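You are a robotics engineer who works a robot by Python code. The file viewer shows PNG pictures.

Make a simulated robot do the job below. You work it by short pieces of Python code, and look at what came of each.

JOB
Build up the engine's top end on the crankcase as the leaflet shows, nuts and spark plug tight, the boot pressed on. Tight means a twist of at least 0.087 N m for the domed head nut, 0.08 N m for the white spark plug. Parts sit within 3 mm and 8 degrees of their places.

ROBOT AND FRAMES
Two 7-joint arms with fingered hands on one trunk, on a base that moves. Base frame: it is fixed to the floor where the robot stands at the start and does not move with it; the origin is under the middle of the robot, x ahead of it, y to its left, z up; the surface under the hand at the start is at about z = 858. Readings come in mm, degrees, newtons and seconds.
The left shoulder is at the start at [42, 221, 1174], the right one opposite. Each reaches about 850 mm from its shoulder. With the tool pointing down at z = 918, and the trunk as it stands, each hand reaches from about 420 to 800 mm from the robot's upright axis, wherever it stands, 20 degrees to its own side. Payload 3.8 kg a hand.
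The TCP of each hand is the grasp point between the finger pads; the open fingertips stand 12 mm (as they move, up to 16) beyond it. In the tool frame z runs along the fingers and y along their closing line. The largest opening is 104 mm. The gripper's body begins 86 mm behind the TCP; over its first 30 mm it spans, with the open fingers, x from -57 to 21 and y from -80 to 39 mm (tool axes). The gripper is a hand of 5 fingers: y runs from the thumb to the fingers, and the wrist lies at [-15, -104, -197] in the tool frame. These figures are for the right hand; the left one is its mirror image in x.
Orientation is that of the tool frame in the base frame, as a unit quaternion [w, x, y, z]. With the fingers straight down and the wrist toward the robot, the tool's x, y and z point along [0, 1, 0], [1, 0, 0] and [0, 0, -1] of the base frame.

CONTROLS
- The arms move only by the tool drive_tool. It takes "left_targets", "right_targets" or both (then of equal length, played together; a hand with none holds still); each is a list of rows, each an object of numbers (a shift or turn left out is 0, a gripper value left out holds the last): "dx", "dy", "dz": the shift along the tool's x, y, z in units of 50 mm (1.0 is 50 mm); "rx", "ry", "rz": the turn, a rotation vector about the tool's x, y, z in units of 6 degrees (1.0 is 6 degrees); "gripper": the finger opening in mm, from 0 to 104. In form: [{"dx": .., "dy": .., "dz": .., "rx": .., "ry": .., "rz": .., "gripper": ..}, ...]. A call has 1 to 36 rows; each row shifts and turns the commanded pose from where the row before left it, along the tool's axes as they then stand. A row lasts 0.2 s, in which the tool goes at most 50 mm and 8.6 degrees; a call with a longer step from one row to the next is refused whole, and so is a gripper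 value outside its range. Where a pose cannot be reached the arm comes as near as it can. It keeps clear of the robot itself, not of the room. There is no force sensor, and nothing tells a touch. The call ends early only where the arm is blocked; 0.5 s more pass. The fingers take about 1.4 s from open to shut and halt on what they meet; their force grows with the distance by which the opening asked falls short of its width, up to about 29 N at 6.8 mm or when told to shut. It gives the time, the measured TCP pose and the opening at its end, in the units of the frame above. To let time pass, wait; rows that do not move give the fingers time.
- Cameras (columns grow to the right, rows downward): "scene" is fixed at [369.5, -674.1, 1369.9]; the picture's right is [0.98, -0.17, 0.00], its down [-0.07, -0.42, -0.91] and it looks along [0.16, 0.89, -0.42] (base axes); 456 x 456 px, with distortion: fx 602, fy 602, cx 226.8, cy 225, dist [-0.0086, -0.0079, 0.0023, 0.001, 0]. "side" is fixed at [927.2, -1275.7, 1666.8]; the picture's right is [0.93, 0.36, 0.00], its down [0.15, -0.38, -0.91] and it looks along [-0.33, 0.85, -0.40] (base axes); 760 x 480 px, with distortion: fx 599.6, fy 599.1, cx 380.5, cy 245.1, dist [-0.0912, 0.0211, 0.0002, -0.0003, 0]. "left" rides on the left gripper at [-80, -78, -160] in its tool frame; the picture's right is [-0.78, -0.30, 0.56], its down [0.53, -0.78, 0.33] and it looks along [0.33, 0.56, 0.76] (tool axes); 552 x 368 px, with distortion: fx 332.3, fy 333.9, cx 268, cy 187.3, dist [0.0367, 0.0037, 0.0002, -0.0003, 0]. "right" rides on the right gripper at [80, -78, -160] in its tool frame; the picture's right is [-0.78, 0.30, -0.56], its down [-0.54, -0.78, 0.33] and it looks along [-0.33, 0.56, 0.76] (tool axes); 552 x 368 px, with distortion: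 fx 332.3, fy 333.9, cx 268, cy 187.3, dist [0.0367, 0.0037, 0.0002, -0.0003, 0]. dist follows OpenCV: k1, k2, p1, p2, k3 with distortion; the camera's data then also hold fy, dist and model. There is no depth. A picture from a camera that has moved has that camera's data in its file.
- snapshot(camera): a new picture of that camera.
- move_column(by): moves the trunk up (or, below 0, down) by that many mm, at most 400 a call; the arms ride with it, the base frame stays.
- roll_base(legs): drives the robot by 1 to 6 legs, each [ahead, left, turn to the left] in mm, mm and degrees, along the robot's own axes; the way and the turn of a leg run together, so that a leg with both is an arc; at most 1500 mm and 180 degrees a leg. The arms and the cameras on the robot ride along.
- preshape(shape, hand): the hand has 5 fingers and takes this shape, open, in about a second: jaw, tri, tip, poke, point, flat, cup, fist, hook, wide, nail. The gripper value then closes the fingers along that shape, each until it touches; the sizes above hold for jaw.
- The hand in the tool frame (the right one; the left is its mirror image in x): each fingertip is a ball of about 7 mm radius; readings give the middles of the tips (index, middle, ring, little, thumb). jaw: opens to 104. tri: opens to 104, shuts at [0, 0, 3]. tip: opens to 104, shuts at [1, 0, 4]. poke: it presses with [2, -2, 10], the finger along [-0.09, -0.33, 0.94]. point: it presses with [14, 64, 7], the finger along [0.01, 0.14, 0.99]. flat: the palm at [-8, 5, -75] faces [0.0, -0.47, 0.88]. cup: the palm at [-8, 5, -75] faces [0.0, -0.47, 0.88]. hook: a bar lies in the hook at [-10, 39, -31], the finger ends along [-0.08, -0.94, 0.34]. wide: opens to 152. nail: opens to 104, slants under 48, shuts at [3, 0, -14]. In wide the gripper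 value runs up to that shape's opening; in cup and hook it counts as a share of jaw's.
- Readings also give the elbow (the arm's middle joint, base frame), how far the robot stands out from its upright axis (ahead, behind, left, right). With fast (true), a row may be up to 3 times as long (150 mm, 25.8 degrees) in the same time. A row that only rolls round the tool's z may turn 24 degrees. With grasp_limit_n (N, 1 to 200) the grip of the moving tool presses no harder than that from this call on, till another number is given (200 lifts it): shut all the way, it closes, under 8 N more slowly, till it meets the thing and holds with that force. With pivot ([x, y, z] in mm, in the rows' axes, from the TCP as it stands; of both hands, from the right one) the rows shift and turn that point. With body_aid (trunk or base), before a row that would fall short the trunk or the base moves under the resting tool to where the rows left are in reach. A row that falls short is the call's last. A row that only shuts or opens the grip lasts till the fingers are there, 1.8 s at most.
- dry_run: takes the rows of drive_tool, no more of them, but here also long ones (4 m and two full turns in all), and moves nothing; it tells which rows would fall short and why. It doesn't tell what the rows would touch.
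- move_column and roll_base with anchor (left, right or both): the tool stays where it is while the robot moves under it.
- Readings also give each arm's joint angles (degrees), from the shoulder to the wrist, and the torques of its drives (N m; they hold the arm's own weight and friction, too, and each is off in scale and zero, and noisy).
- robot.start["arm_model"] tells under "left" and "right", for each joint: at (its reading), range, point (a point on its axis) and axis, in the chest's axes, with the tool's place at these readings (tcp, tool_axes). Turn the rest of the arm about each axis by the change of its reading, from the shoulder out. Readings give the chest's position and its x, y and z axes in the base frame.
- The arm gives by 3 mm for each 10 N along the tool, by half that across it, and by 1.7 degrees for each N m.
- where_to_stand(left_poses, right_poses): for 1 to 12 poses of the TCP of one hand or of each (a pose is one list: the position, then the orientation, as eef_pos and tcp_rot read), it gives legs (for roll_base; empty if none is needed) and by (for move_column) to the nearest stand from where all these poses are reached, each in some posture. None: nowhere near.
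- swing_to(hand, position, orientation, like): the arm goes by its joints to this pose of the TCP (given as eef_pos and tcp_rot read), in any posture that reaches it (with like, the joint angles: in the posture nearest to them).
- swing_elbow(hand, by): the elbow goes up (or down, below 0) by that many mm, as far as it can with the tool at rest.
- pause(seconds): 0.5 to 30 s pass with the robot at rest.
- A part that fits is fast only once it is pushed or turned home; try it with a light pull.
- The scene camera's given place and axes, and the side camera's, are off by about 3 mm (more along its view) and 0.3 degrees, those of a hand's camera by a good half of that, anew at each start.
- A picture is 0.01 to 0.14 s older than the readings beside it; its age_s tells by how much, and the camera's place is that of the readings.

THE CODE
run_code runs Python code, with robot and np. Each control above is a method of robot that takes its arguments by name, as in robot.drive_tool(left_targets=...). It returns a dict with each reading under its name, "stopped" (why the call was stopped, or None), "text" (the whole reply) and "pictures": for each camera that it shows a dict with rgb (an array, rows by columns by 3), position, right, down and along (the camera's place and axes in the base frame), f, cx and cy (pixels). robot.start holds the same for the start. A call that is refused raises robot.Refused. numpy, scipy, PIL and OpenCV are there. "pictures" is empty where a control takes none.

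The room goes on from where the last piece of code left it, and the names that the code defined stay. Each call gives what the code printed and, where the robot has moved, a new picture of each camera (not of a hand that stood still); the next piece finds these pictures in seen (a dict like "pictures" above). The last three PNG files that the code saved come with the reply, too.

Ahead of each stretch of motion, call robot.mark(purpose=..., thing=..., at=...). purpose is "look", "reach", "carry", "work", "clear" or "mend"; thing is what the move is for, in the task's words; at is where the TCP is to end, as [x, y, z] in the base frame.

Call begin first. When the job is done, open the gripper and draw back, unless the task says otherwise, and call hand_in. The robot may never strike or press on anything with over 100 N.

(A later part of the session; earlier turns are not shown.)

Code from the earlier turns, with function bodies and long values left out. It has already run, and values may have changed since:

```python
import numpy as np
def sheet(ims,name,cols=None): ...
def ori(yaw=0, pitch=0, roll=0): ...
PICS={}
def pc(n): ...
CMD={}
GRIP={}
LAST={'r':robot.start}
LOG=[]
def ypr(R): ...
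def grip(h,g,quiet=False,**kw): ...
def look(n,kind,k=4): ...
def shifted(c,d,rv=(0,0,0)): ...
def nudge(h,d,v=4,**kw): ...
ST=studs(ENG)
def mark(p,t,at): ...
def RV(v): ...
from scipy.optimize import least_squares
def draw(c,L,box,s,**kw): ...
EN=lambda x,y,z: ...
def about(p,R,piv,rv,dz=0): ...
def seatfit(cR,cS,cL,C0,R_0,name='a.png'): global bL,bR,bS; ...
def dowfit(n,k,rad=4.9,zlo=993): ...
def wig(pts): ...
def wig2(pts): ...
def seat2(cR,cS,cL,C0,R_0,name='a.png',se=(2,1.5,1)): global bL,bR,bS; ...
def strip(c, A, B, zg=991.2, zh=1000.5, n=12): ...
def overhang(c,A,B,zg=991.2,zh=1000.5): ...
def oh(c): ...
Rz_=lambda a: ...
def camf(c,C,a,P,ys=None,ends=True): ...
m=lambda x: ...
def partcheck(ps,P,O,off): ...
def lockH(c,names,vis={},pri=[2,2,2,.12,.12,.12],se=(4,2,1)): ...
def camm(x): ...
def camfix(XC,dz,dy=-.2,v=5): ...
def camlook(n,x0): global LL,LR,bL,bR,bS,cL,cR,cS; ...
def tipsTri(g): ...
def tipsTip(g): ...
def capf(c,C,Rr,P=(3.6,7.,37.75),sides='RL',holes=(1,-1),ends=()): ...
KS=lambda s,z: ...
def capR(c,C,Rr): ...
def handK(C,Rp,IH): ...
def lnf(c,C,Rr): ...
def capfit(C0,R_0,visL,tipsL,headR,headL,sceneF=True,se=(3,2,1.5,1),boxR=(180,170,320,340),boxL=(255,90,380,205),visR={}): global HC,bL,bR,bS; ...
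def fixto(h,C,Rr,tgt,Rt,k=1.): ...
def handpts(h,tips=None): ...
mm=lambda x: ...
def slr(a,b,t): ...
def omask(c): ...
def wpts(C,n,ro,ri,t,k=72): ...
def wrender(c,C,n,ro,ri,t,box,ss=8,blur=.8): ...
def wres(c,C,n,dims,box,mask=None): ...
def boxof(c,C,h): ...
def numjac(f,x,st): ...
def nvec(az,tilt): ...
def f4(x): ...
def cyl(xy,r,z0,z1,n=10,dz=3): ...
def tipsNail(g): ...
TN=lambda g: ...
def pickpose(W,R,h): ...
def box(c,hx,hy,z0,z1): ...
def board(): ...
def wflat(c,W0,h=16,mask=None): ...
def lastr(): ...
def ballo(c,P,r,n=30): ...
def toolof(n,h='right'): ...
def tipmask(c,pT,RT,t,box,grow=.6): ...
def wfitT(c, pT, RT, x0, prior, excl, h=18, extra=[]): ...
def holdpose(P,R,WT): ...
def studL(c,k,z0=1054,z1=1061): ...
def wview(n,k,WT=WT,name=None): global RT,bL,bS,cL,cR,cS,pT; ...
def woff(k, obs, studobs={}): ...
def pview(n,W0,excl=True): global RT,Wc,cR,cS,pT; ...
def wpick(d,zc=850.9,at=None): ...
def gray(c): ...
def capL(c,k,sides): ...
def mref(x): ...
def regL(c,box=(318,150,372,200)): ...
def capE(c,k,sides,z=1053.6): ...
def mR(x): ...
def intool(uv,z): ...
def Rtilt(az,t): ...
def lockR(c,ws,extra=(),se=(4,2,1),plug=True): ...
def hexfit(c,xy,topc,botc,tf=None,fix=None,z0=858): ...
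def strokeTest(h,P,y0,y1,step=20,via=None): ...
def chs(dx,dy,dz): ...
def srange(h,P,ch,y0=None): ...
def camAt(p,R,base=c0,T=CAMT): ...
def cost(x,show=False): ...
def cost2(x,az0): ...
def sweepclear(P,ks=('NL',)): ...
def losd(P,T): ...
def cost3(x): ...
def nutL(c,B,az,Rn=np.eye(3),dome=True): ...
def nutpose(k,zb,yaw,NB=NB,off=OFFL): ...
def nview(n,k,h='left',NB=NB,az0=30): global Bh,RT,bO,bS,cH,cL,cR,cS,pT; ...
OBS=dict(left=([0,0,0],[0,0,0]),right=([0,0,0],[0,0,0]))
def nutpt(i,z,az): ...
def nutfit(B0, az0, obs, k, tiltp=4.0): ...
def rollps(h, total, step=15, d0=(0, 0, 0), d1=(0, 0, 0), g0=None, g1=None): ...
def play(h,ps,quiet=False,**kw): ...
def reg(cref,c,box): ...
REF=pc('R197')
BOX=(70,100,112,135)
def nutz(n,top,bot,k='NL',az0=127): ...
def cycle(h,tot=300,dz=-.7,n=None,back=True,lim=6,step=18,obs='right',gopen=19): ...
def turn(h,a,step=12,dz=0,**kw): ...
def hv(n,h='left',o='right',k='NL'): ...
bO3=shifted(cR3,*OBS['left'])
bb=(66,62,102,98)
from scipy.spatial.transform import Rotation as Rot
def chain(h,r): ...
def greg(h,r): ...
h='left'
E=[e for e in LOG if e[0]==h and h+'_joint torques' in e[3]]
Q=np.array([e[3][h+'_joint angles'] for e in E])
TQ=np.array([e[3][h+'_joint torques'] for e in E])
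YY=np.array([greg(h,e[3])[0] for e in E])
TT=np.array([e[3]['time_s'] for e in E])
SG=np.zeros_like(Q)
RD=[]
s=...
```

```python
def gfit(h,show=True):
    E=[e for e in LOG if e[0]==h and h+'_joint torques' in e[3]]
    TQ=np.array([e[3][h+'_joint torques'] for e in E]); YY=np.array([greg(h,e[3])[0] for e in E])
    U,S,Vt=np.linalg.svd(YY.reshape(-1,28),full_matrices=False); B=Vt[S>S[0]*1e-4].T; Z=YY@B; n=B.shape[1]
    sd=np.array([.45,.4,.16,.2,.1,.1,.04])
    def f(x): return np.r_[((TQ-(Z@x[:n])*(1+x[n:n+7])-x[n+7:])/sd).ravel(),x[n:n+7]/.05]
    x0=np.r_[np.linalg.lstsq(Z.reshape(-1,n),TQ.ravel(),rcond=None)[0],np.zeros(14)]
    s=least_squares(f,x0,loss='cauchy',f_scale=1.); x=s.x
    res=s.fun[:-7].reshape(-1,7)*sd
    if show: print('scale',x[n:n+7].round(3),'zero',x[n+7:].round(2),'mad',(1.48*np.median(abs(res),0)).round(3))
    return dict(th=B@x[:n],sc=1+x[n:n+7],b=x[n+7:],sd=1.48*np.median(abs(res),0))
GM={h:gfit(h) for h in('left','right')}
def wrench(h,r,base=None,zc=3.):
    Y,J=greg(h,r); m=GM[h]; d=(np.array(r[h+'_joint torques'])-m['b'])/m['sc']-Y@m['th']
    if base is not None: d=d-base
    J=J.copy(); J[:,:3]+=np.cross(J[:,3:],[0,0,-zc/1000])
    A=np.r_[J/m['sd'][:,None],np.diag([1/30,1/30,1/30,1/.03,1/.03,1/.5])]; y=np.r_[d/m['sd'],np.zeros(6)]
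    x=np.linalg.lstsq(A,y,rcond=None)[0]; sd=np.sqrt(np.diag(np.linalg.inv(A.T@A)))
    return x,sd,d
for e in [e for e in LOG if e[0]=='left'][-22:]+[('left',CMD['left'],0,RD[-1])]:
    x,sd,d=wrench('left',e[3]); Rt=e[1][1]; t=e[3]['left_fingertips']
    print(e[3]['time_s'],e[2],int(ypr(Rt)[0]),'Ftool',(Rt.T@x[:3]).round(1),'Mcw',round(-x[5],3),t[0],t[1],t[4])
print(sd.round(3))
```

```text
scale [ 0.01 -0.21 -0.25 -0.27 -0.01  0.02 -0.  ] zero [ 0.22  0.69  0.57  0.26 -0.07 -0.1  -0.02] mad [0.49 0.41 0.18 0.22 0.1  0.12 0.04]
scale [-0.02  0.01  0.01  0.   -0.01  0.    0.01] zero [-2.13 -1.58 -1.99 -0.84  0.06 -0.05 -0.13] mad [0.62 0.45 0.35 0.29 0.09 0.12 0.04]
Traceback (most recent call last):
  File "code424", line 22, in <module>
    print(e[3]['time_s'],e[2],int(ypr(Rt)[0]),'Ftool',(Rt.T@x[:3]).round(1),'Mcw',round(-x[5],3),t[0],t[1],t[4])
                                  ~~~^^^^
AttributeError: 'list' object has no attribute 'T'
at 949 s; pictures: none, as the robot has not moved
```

```python
def gfit(h,show=True):
    E=[e for e in LOG if e[0]==h and h+'_joint torques' in e[3]]
    TQ=np.array([e[3][h+'_joint torques'] for e in E]); YY=np.array([greg(h,e[3])[0] for e in E])
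    U,S,Vt=np.linalg.svd(YY.reshape(-1,28),full_matrices=False); B=Vt[S>S[0]*1e-4].T; Z=YY@B; n=B.shape[1]
    sd=np.array([.45,.4,.16,.2,.1,.1,.04]); w=np.ones(len(E))
    x=np.r_[np.linalg.lstsq(Z.reshape(-1,n),TQ.ravel(),rcond=None)[0],np.zeros(14)]
    for it in range(8):
        def f(x): return np.r_[((TQ-(Z@x[:n])*(1+x[n:n+7])-x[n+7:])/sd*w[:,None]).ravel(),x[n:n+7]/.02]
        x=least_squares(f,x).x; res=TQ-(Z@x[:n])*(1+x[n:n+7])-x[n+7:]
        sd=1.48*np.median(abs(res),0); w=1/np.sqrt(1+(np.mean((res/sd)**2,1)/1.5)**2)
    if show: print('scale',x[n:n+7].round(3),'zero',x[n+7:].round(2),'mad',sd.round(3))
    return dict(th=B@x[:n],sc=1+x[n:n+7],b=x[n+7:],sd=sd)
GM={h:gfit(h) for h in('left','right')}
def Rof(r,h): q=r[h+'_tcp_rot']; return Rot.from_quat([q[1],q[2],q[3],q[0]]).as_matrix()
for r in [e[3] for e in LOG if e[0]=='left'][-24:]+[RD[-1]]:
    x,sd,d=wrench('left',r); Rt=Rof(r,'left'); t=r['left_fingertips']
    print(r['time_s'],r['left_gripper_width'],int(ypr(Rt)[0]),'Ftool',(Rt.T@x[:3]).round(1),'Mcw',round(-x[5],3),t[0],t[1],t[4])
print(sd.round(3))
```

```text
scale [ 0.06 -0.04 -0.01 -0.04  0.01  0.02 -0.  ] zero [ 1.25  0.73  0.76  0.24 -0.02 -0.1  -0.03] mad [0.75 0.4  0.23 0.22 0.1  0.12 0.04]
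scale [-0.  0.  0. -0. -0.  0.  0.] zero [-1.69 -1.56 -1.69 -0.81  0.06 -0.04 -0.1 ] mad [0.63 0.46 0.33 0.31 0.09 0.11 0.05]
Traceback (most recent call last):
  File "code425", line 17, in <module>
    print(r['time_s'],r['left_gripper_width'],int(ypr(Rt)[0]),'Ftool',(Rt.T@x[:3]).round(1),'Mcw',round(-x[5],3),t[0],t[1],t[4])
                                                  ~~~^^^^
AttributeError: 'list' object has no attribute 'T'
at 949 s; pictures: none, as the robot has not moved
```

```python
PZ=RD; 
import types,dis
def gnames(co):
    s=set(i.argval for i in dis.get_instructions(co) if i.opname=='LOAD_GLOBAL')
    for k in co.co_consts:
        if isinstance(k,types.CodeType): s|=gnames(k)
    return s
mine={'RD','E','Q','TQ','YY','TT','SG','X','w','c','s','b','bb','M','h','Rot','res','d','i','j','x','sd','Rt','r','e','f','it','GM','chain','greg','gfit','wrench','Rof','t','PZ','bO','bS','cL','cR','cS','cL2','cL3','cR2','cR3','bO2','bO3'}
for n_,f_ in list(globals().items()):
    if isinstance(f_,types.FunctionType) and f_.__globals__ is globals():
        u=gnames(f_.__code__)&mine
        if u: print(n_,u)
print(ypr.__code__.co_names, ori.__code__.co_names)
```

```text
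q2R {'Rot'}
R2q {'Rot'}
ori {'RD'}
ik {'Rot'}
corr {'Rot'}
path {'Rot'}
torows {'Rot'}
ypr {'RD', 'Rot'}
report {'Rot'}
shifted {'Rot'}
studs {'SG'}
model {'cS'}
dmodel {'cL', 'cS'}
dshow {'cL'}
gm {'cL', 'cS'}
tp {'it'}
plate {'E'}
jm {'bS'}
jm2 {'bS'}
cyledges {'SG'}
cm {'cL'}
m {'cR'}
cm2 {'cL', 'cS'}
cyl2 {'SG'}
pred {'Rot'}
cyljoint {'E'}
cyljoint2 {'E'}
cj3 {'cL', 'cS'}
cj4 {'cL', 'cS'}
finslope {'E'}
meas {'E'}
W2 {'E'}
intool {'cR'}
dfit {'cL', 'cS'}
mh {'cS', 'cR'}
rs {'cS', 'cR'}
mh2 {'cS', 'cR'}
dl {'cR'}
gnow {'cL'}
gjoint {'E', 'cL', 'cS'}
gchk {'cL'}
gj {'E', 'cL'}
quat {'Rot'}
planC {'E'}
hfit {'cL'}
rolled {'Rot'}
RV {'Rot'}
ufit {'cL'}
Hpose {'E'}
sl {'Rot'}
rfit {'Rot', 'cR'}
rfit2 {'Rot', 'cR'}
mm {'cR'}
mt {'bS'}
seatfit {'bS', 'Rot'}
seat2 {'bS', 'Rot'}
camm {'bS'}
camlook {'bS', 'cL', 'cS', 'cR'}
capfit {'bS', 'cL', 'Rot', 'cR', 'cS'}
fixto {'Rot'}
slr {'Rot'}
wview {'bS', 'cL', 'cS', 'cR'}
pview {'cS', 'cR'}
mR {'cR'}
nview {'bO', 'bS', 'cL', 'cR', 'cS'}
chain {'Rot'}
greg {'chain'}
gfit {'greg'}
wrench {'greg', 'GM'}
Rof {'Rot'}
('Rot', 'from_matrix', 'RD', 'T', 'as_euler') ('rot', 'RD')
at 949 s; pictures: none, as the robot has not moved
```

```python
RD=np.array([[0,1,0],[1,0,0],[0,0,-1.]])
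print(np.abs(ori(-117,0)-CMD['left'][1]).max(), ypr(CMD['right'][1]), np.abs(ori(9,6,38)-CMD['right'][1]).max())
for r in [e[3] for e in LOG if e[0]=='left'][-24:]+[PZ[-1]]:
    x,sd,d=wrench('left',r); Rt=Rof(r,'left'); t=r['left_fingertips']
    print(r['time_s'],r['left_gripper_width'],int(ypr(Rt)[0]),'Ftool',(Rt.T@x[:3]).round(1),'Mcw',round(-x[5],3),t[0],t[1],t[4])
print(sd.round(3))
```

```text
6.661338147750939e-16 [ 9. -6. 38.] 2.220446049250313e-16
891.8 18.8 155 Ftool [  1.4 -15.8  11.1] Mcw -0.072 [-8.9, 15.9, 3.4] [8.1, 16.7, 4.6] [-2.0, 1.2, -3.7]
895.7 18.8 95 Ftool [ 0.3 -0.3 -1.1] Mcw -0.037 [-8.9, 15.9, 3.4] [7.9, 16.4, 3.0] [0.0, -18.4, 3.0]
896.9 1.9 95 Ftool [-0.3  0.2 -1. ] Mcw -0.026 [-8.7, 6.5, 4.6] [8.0, 9.4, 5.1] [-1.4, -10.1, 2.8]
900.9 0.0 155 Ftool [ 1.5 -4.6  2.6] Mcw -0.019 [-9.1, 6.4, 4.7] [9.9, -10.2, -4.5] [-0.8, 13.3, -4.9]
902.5 18.1 155 Ftool [  0.8 -23.3   9.2] Mcw -0.027 [-8.6, 17.8, 3.7] [8.6, 16.3, 3.7] [-2.5, 1.2, -3.7]
906.4 18.5 95 Ftool [ 0.2  0.  -0.7] Mcw 0.045 [-8.6, 17.8, 3.7] [8.6, 16.3, 3.7] [-0.1, -18.2, 2.8]
907.6 5.4 95 Ftool [-0.3  0.5 -1.2] Mcw -0.014 [-9.6, 8.9, 3.9] [8.9, 8.3, 4.1] [0.0, -10.2, 3.2]
912.1 4.4 155 Ftool [ 1.   1.1 -1.2] Mcw 0.003 [-8.6, 10.1, 3.8] [8.9, 8.3, 4.1] [1.1, -10.2, 2.7]
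913.7 18.8 155 Ftool [ 0.1 -0.1 -0.4] Mcw 0.007 [-8.9, 15.9, 4.7] [8.7, 16.9, 4.2] [-0.2, -17.6, 3.0]
917.7 19.0 95 Ftool [ 0.5  0.1 -1.3] Mcw 0.024 [-8.9, 15.9, 4.7] [8.7, 16.9, 4.2] [-0.2, -17.6, 3.0]
918.8 4.1 95 Ftool [-0.2 -0.1 -0.8] Mcw -0.028 [-9.8, 7.8, 4.3] [8.0, 9.8, 4.2] [-0.4, -10.8, 3.2]
923.4 4.0 155 Ftool [ 1.2  1.1 -1.2] Mcw -0.037 [-9.8, 7.8, 4.3] [8.7, 8.7, 3.9] [1.1, -11.1, 3.4]
925.0 19.0 155 Ftool [-0.  -0.1 -0.5] Mcw -0.002 [-8.9, 16.3, 4.3] [9.4, 16.8, 3.8] [0.1, -16.7, 2.5]
929.0 18.3 94 Ftool [-0.2 -0.1 -0.4] Mcw 0.032 [-8.6, 15.9, 4.4] [9.4, 16.8, 3.8] [0.1, -16.7, 2.5]
930.1 6.6 94 Ftool [-0.4  0.2 -1.2] Mcw -0.033 [-9.2, 7.7, 4.1] [9.2, 11.5, 4.4] [-0.2, -10.6, 1.9]
934.7 3.2 154 Ftool [ 1.2  1.7 -1.2] Mcw -0.034 [-8.9, 7.8, 3.6] [8.7, 6.9, 2.6] [0.7, -10.5, 2.4]
936.2 18.8 154 Ftool [-0.  -0.1 -0.6] Mcw 0.008 [-9.6, 17.5, 3.9] [8.1, 17.3, 4.7] [0.1, -17.7, 2.8]
940.4 18.9 95 Ftool [ 0.1 -0.1 -0. ] Mcw 0.047 [-8.8, 15.3, 4.4] [8.5, 15.7, 3.7] [0.1, -17.7, 2.8]
941.6 4.2 95 Ftool [-0.  -0.6 -0.6] Mcw -0.016 [-8.3, 7.7, 4.2] [8.4, 11.4, 3.7] [-0.1, -10.6, 2.3]
942.9 4.1 34 Ftool [ 0.6  1.7 -0.2] Mcw -0.063 [-8.3, 7.7, 4.2] [7.6, 9.7, 3.8] [-1.1, -11.2, 3.5]
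944.2 5.5 -24 Ftool [1.8 3.6 0.8] Mcw 0.084 [-9.0, 6.9, 2.4] [9.5, 8.7, 4.0] [-1.1, -11.2, 3.5]
945.5 4.4 -85 Ftool [1.  3.4 0.3] Mcw 0.037 [-9.0, 6.9, 2.4] [8.1, 7.6, 4.4] [3.2, -9.3, 2.3]
946.5 2.2 -100 Ftool [1.5 3.3 0.7] Mcw -0.014 [-7.8, 6.8, 3.0] [8.8, 4.1, 1.6] [0.5, -6.4, 2.4]
947.4 1.7 -116 Ftool [0.7 3.  1.3] Mcw 0.0 [-9.2, 5.9, 2.5] [9.2, 2.1, 0.2] [-1.8, -5.8, 1.4]
948.9 0.7 -116 Ftool [1.2 3.7 1.9] Mcw -0.017 [-9.2, 5.9, 2.5] [9.2, 2.1, 0.2] [-1.8, -5.8, 1.4]
[0.39 0.52 0.62 0.03 0.03 0.05]
at 949 s; pictures: none, as the robot has not moved
```

```python
def rest(h,t=.5):
    r=robot.pause(seconds=t); LAST['r']=r; LOG.append((h,CMD[h],GRIP[h],dict({a:b for a,b in r.items() if a!='pictures'},rest=True))); return r
def wline(h,r,base=None):
    x,sd,d=wrench(h,r,base); Rt=Rof(r,h); t=r[h+'_fingertips']
    print(r['time_s'],'yaw',round(ypr(Rt)[0]),'w',r[h+'_gripper_width'],'F',(Rt.T@x[:3]).round(1),'Mxy',(Rt.T@x[3:])[:2].round(3),'twist',round(-x[5],3),t[0],t[1],t[4],'z',r[h+'_eef_pos'][2]); return d
r=grip('left',19,quiet=True); wline('left',r); r=rest('left'); d0=wline('left',r)
print(d0.round(2)); print('loaded, bias removed:'); d1=wline('left',PZ[-1],d0); print(d1.round(2))
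cL4=look('L219','left',5); cR4=look('R219','right',5); bO4=shifted(cR4,*OBS['left'])
M=np.array([*ST['NL'],1062.])
sheet([draw(cL4,[],tuple(boxof(cL4,M,30)),10,gamma=.65),draw(bO3,[],bb,16,gamma=.65),draw(bO4,[],bb,16,gamma=.65)],'n219.png',3)
```

```text
950.5 yaw -117 w 19.6 F [-0.   0.1  0.1] Mxy [-0.  0.] twist 0.008 [-8.9, 15.8, 4.5] [8.3, 16.4, 3.6] [0.2, -18.0, 3.5] z 1066.9
951.0 yaw -117 w 19.7 F [-0.1 -0.  -0.2] Mxy [-0.  0.] twist 0.002 [-8.9, 15.8, 4.5] [8.3, 16.4, 3.6] [0.2, -18.0, 3.5] z 1066.8
[ 0.43  0.16 -0.02  0.01  0.05 -0.   -0.  ]
loaded, bias removed:
948.9 yaw -117 w 0.7 F [1.3 3.7 2.1] Mxy [-0. -0.] twist -0.019 [-9.2, 5.9, 2.5] [9.2, 2.1, 0.2] [-1.8, -5.8, 1.4] z 1065.9
[-1.04 -1.61 -0.13  0.86  0.47  0.44 -0.01]
at 951 s; pictures: scene, left, side, n219.png
```

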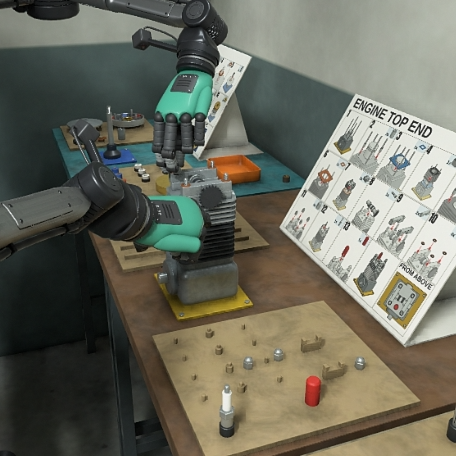

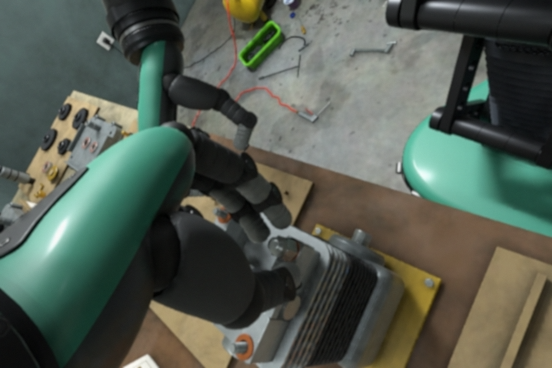

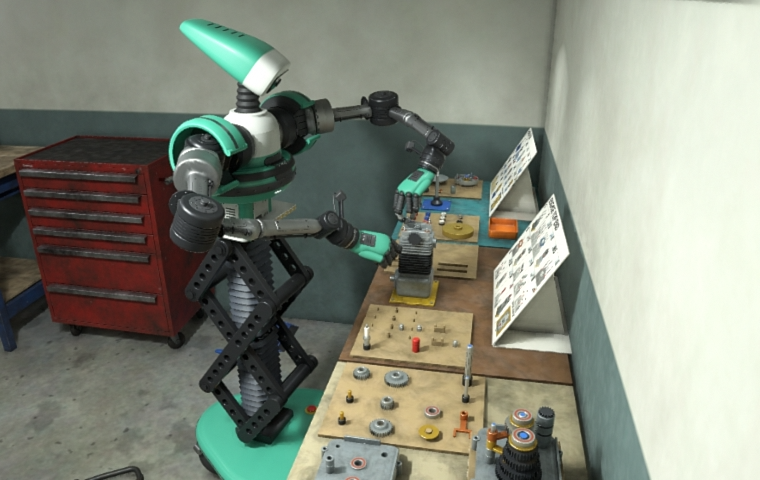

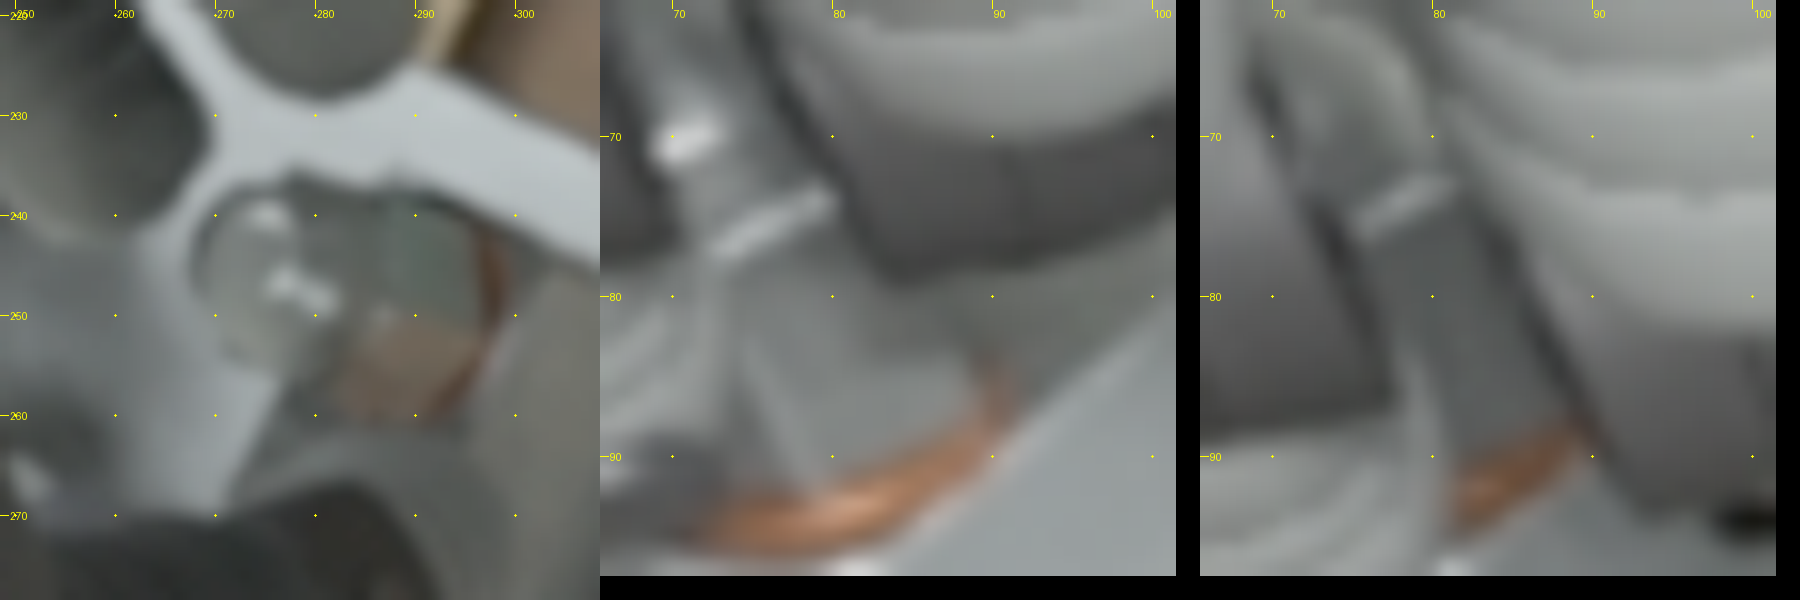

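```python
print([k for k in PICS if k[1:4] in('213','214','215','216','217','218','219')])
ims=[]
for n in ['H215a','H215b','H215c','H215d','L216','L219']:
    if n in PICS: ims.append(draw(pc(n),[],(255,222,305,272),11,gamma=.6))
sheet(ims,'a.png',3)
ims=[]
for n in ['O215a','O215b','O215c','O215d','R217','R218','R219','R214']:
    if n in PICS: ims.append(draw(pc(n),[],(58,56,102,100),10,gamma=.6))
sheet(ims,'b.png',4)
```

```text
['H213', 'R213', 'H214', 'R214', 'H215a', 'O215a', 'H215b', 'O215b', 'H215c', 'O215c', 'H215d', 'O215d', 'R216', 'S216', 'L216', 'L217', 'R217', 'L218', 'R218', 'L219', 'R219']
at 951 s; pictures: a.png, b.png
```

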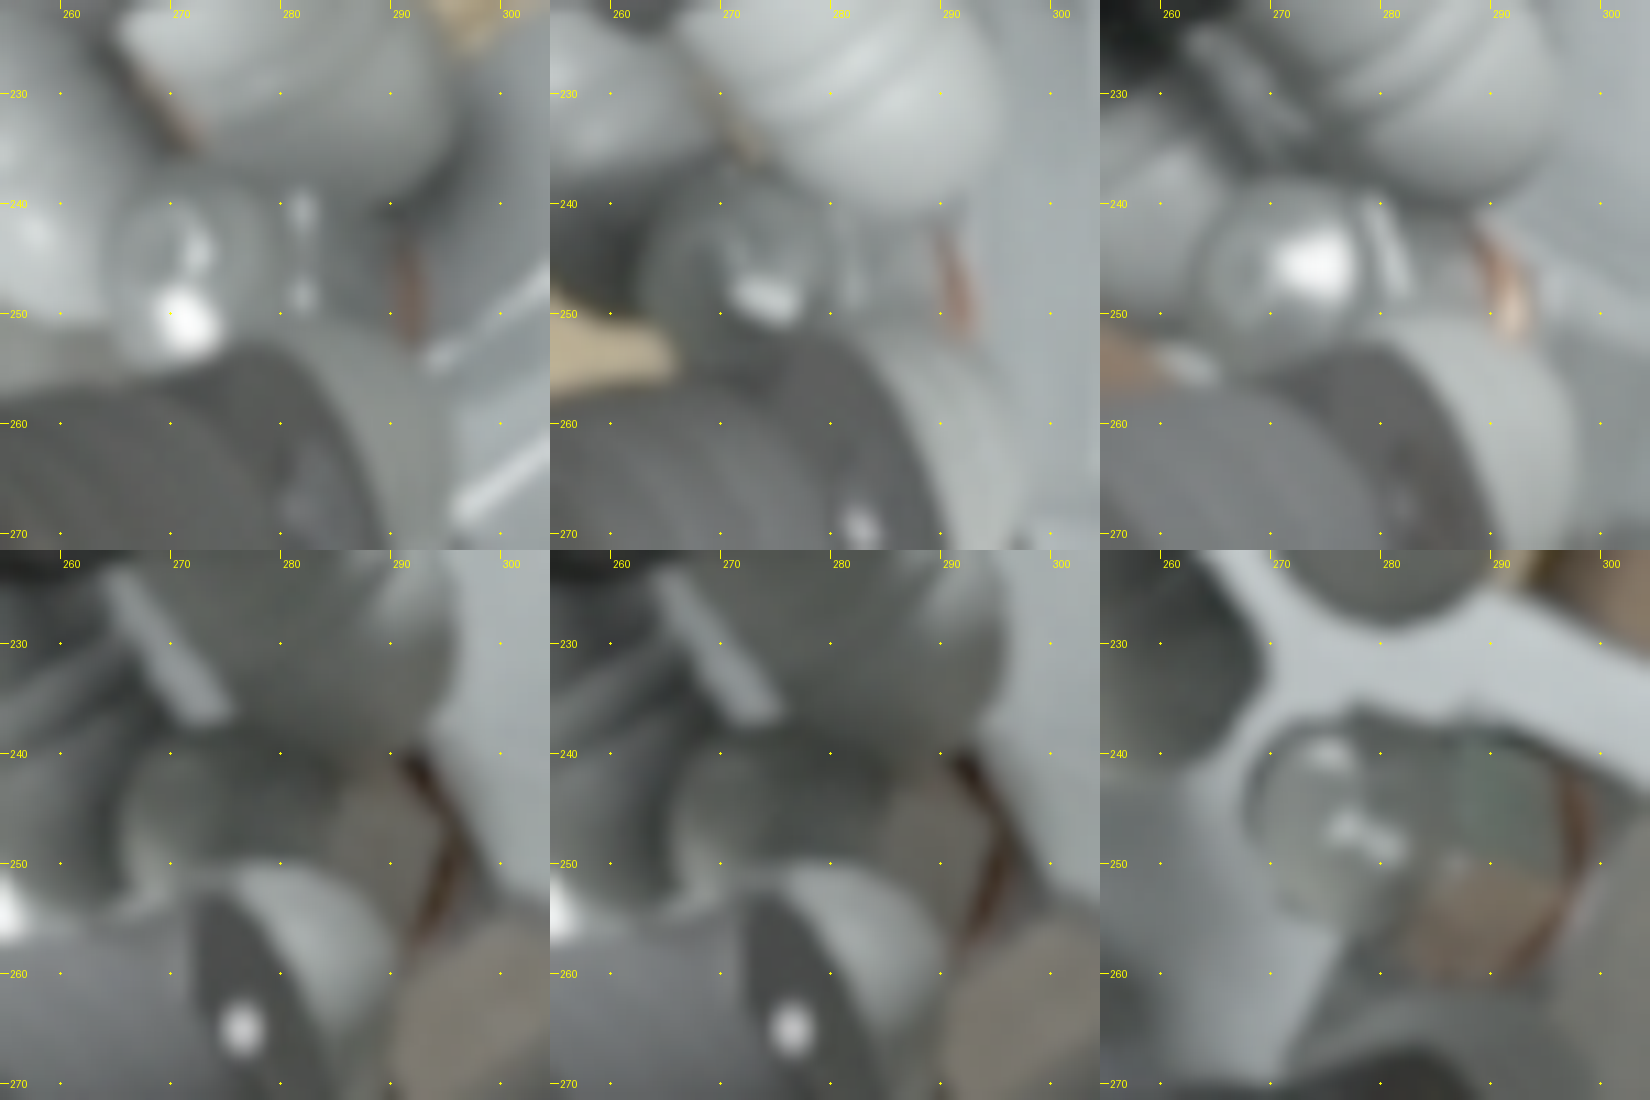

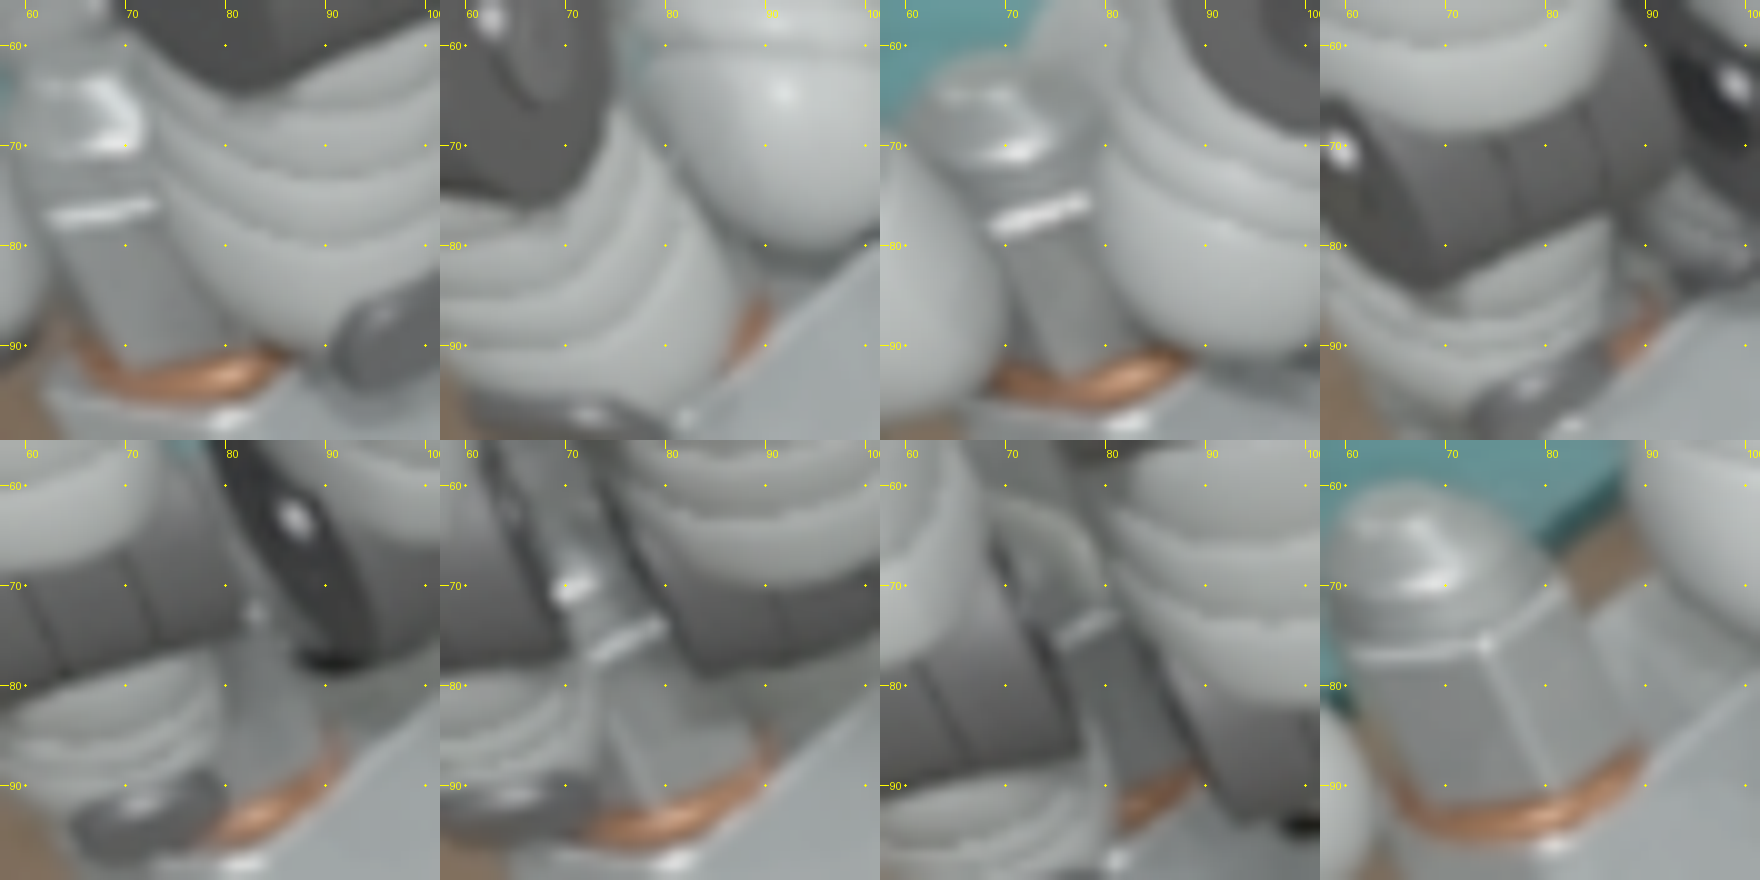

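```python
print(LAST['r']['left_eef_pos'])
r=play('left',rollps('left',-212,23),quiet=True); r=rest('left'); d0=wline('left',r); print(r['left_eef_pos'])
cL5=look('L220','left',6); cR5=look('R220','right',8)
ims=[]
for n in ['R214','R219','R220']:
    s_=reg(REF,pc(n),BOX); print(n,s_.round(2)); ims.append(draw(pc(n),[],(56+s_[0],56+s_[1],100+s_[0],100+s_[1]),13,gamma=.7))
ims.append(draw(cL5,[],(255,222,305,272),11,gamma=.6))
sheet(ims[:3],'a.png',3); sheet(ims[3:],'b.png',1)
```

```text
[439.7, 205.1, 1066.8]
954.6 yaw 95 w 19.8 F [ 0.   0.1 -0.3] Mxy [0. 0.] twist 0.025 [-8.9, 15.8, 4.5] [8.3, 16.4, 3.6] [0.2, -18.0, 3.5] z 1065.2
[439.5, 206.3, 1065.2]
R214 [0.2  0.88]
R219 [-0.23  1.73]
R220 [-0.18  1.13]
at 955 s; pictures: scene, left, side, a.png, b.png
```

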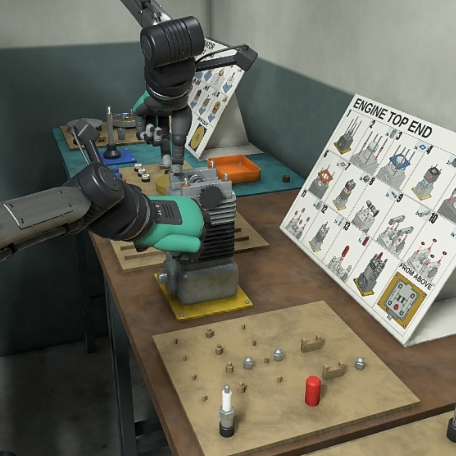

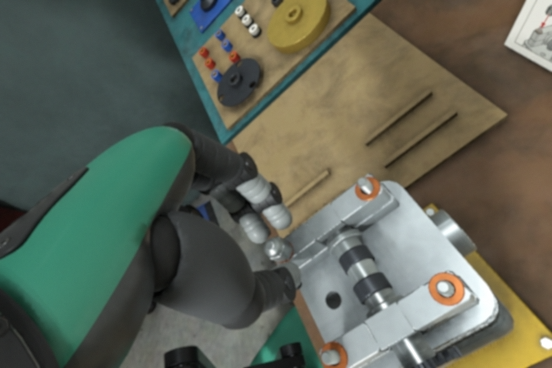

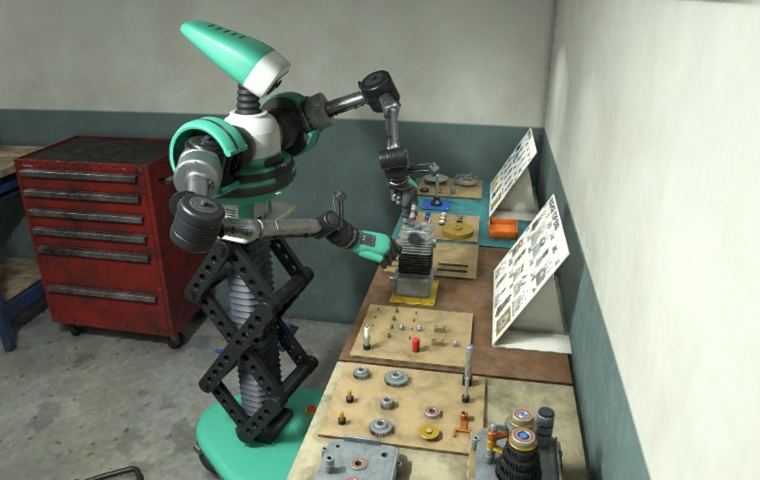

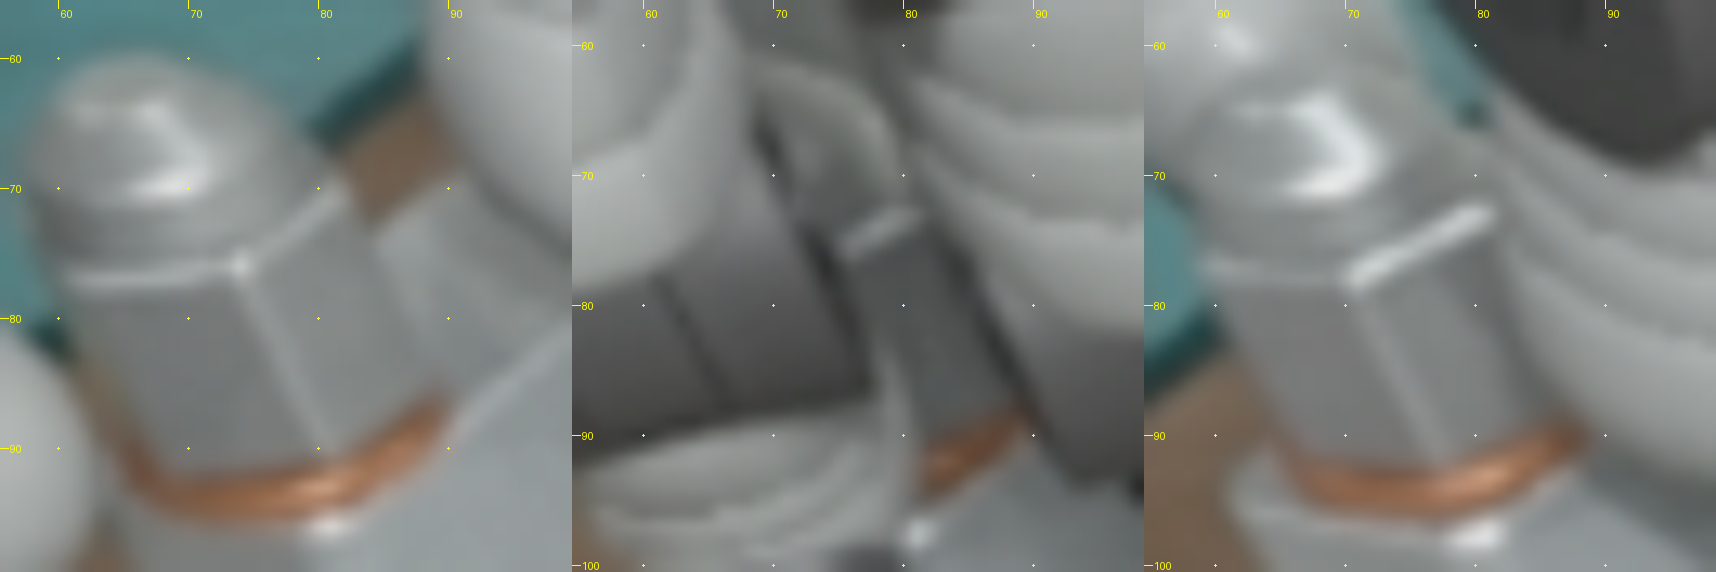

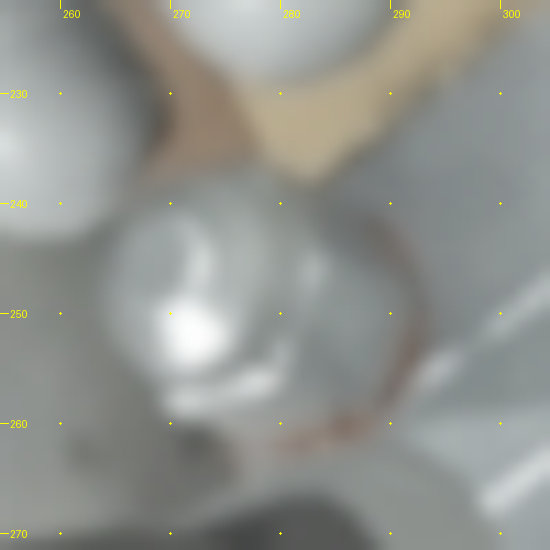

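```python
def tstep(h,a,n,obs='right',base=None,k='NL',**kw):
    if a: 
        p,R=CMD[h]; m=int(np.ceil(abs(a)/10)); play(h,[(p,RV([0,0,-a*(i+1)/m])@R,GRIP[h]) for i in range(m)],quiet=True,**kw)
    r=rest(h); wline(h,r,base)
    a_=look('H%s'%n,h,4); b_=look('O%s'%n,obs,4)
    return a_,b_
def hb(h): return (255,222,305,272) if h=='left' else (231,222,281,272)
mark('work','domed head nut',CMD['left'][0])
grip('left',1,quiet=True,grasp_limit_n=10)
V=[tstep('left',0,'221a'),tstep('left',20,'221b'),tstep('left',20,'221c')]
sheet([draw(v[0],[],hb('left'),10,gamma=.6) for v in V]+[draw(v[1],[],(52,52,102,102),10,gamma=.7) for v in V],'a.png',3)
```

```text
956.7 yaw 95 w 3.6 F [-0.4  1.1 -0.3] Mxy [-0.  0.] twist -0.01 [-7.8, 5.0, 3.0] [8.6, 8.4, 3.7] [-0.5, -8.0, 3.1] z 1064.6
958.1 yaw 75 w 3.8 F [-0.9  0.5 -0.1] Mxy [-0.  0.] twist 0.001 [-8.2, 6.8, 3.5] [9.0, 7.5, 3.2] [-2.1, -7.4, 1.4] z 1064.4
959.5 yaw 55 w 3.8 F [-2.4  1.   0.6] Mxy [-0. -0.] twist 0.036 [-8.2, 6.8, 3.5] [9.0, 7.5, 3.2] [1.0, -6.9, 1.1] z 1064.7
at 960 s; pictures: scene, left, side, a.png
```

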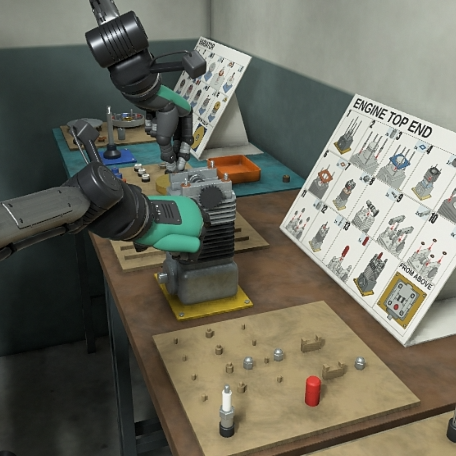

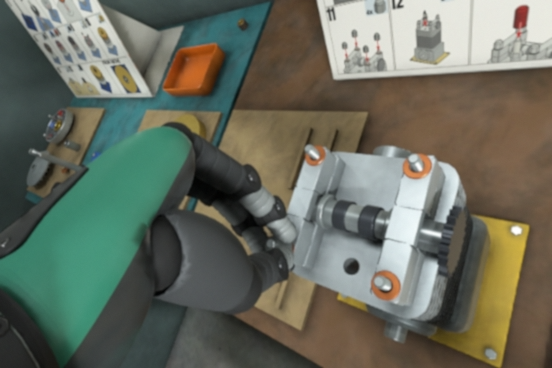

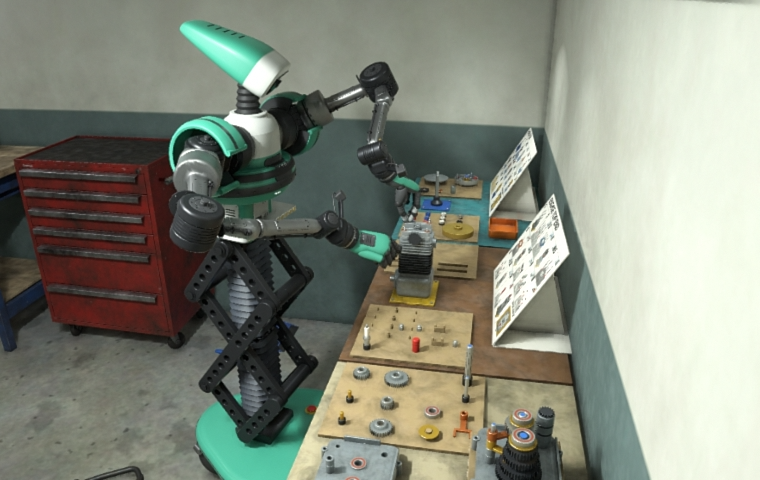

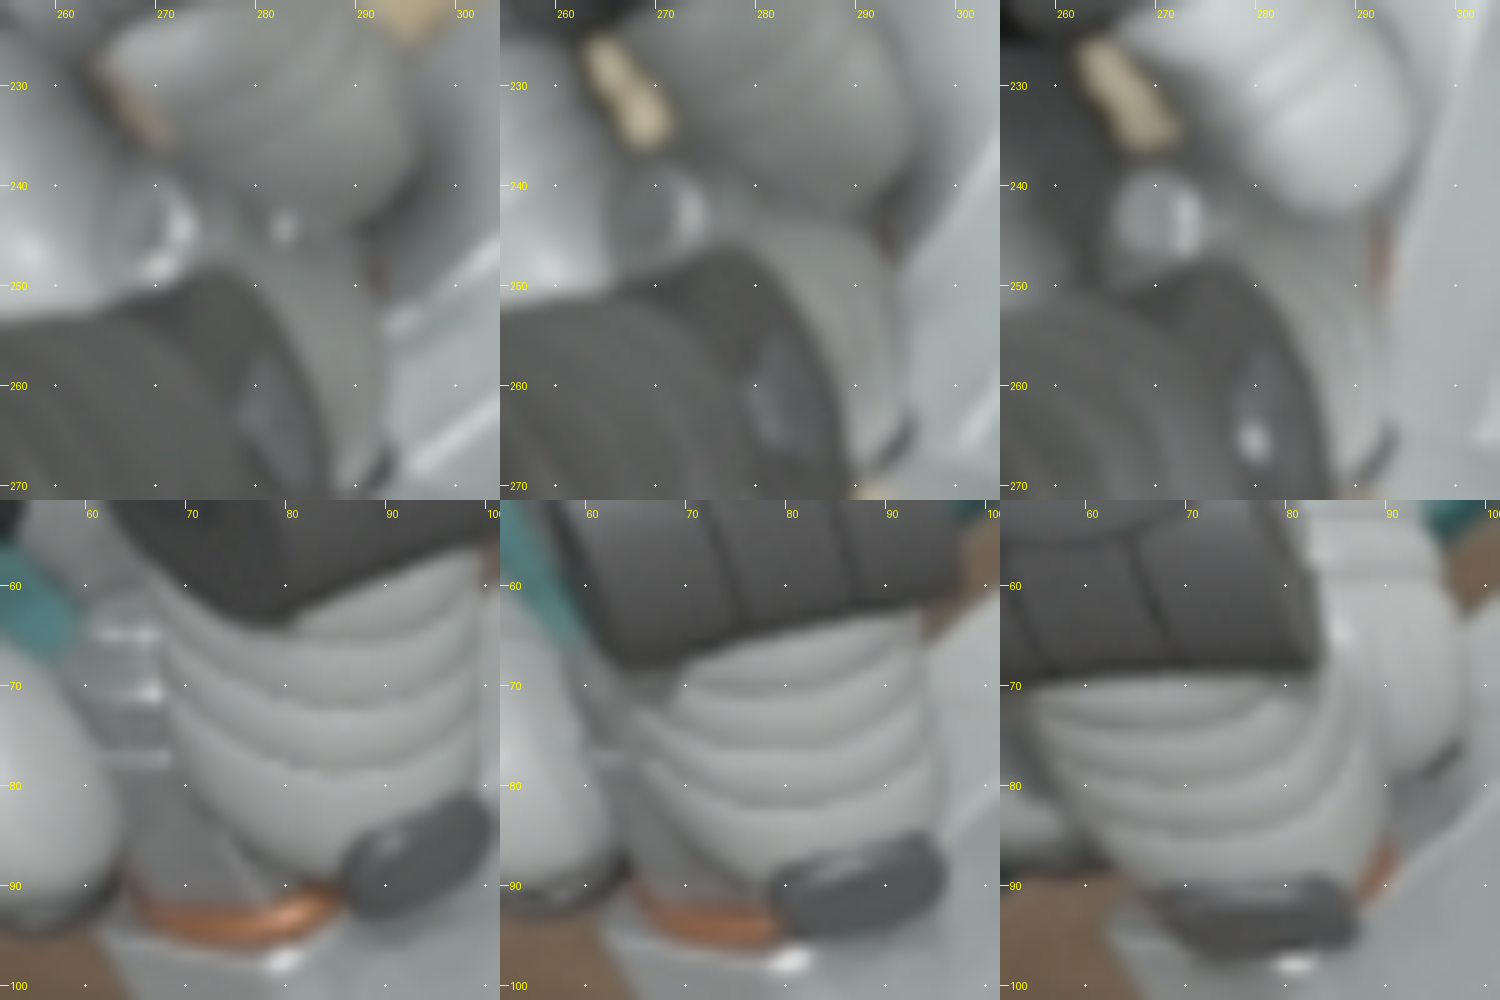

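```python
mark('work','domed head nut',CMD['left'][0]+[0,0,2.5])
r=nudge('left',[0,0,2.5],v=2.5,quiet=True); wline('left',r)
for i in range(3): r=rest('left'); wline('left',r)
```

```text
959.9 yaw 55 w 3.3 F [-1.6  1.2 -3.4] Mxy [-0.   -0.01] twist 0.038 [-8.2, 6.8, 3.5] [9.0, 7.5, 3.2] [1.0, -6.9, 1.1] z 1065.1
960.4 yaw 55 w 3.1 F [-2.1  1.4 -3. ] Mxy [-0.   -0.01] twist 0.031 [-8.2, 6.8, 3.5] [10.0, 7.2, 3.8] [1.4, -7.3, 2.4] z 1065.4
960.9 yaw 55 w 4.2 F [-1.8  1.4 -3.3] Mxy [-0. -0.] twist 0.007 [-7.4, 5.8, 3.2] [10.1, 7.1, 3.6] [0.9, -6.9, 1.6] z 1065.2
961.4 yaw 55 w 3.5 F [-1.7  1.5 -3.2] Mxy [-0.   -0.01] twist 0.037 [-7.4, 5.8, 3.2] [10.6, 7.1, 4.0] [0.9, -6.9, 1.6] z 1065.3
at 961 s; pictures: scene, side
```

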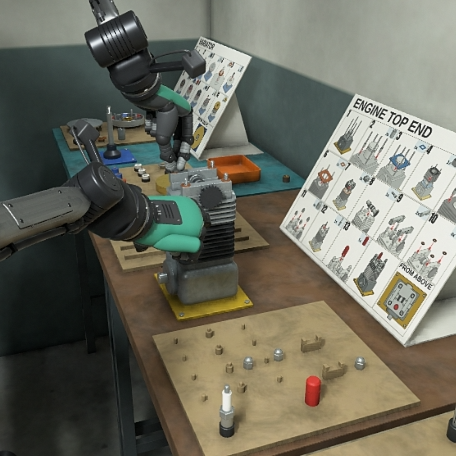

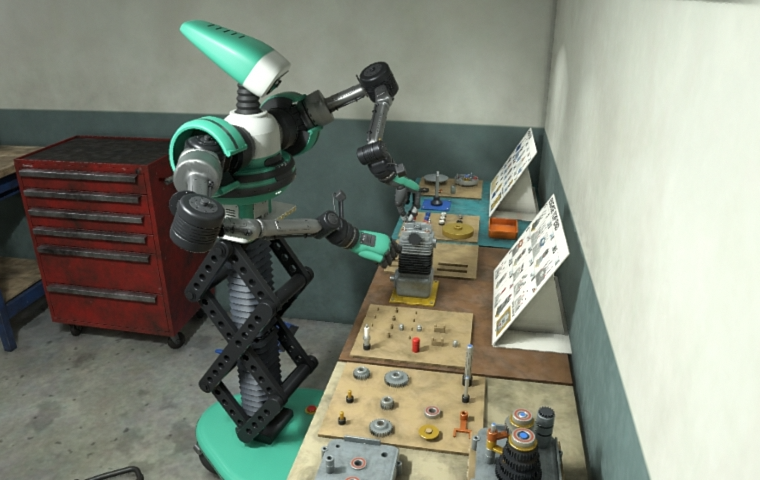

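```python
for i in range(2):
    r=nudge('left',[0,0,2.5],v=2.5,quiet=True); r=rest('left'); wline('left',r)
V=[tstep('left',0,'222')]
sheet([draw(v[0],[],hb('left'),10,gamma=.6) for v in V]+[draw(v[1],[],(52,52,102,102),10,gamma=.7) for v in V],'a.png',2)
```

```text
962.6 yaw 55 w 1.1 F [-1.8  1.2  0.2] Mxy [ 0. -0.] twist 0.041 [-8.3, 3.7, 2.5] [9.3, 7.0, 3.8] [3.1, -5.0, 1.2] z 1072.0
963.9 yaw 55 w 0.2 F [-4.4  1.6  0.6] Mxy [ 0.   -0.01] twist 0.05 [-7.1, 2.5, 3.0] [9.3, 7.0, 3.8] [1.7, -2.9, 0.8] z 1073.2
964.4 yaw 55 w 0.2 F [-4.4  1.5  0.3] Mxy [-0.   -0.01] twist 0.034 [-7.1, 2.5, 3.0] [9.3, 7.0, 3.8] [1.7, -2.9, 0.8] z 1073.2
at 964 s; pictures: scene, left, side, a.png
```

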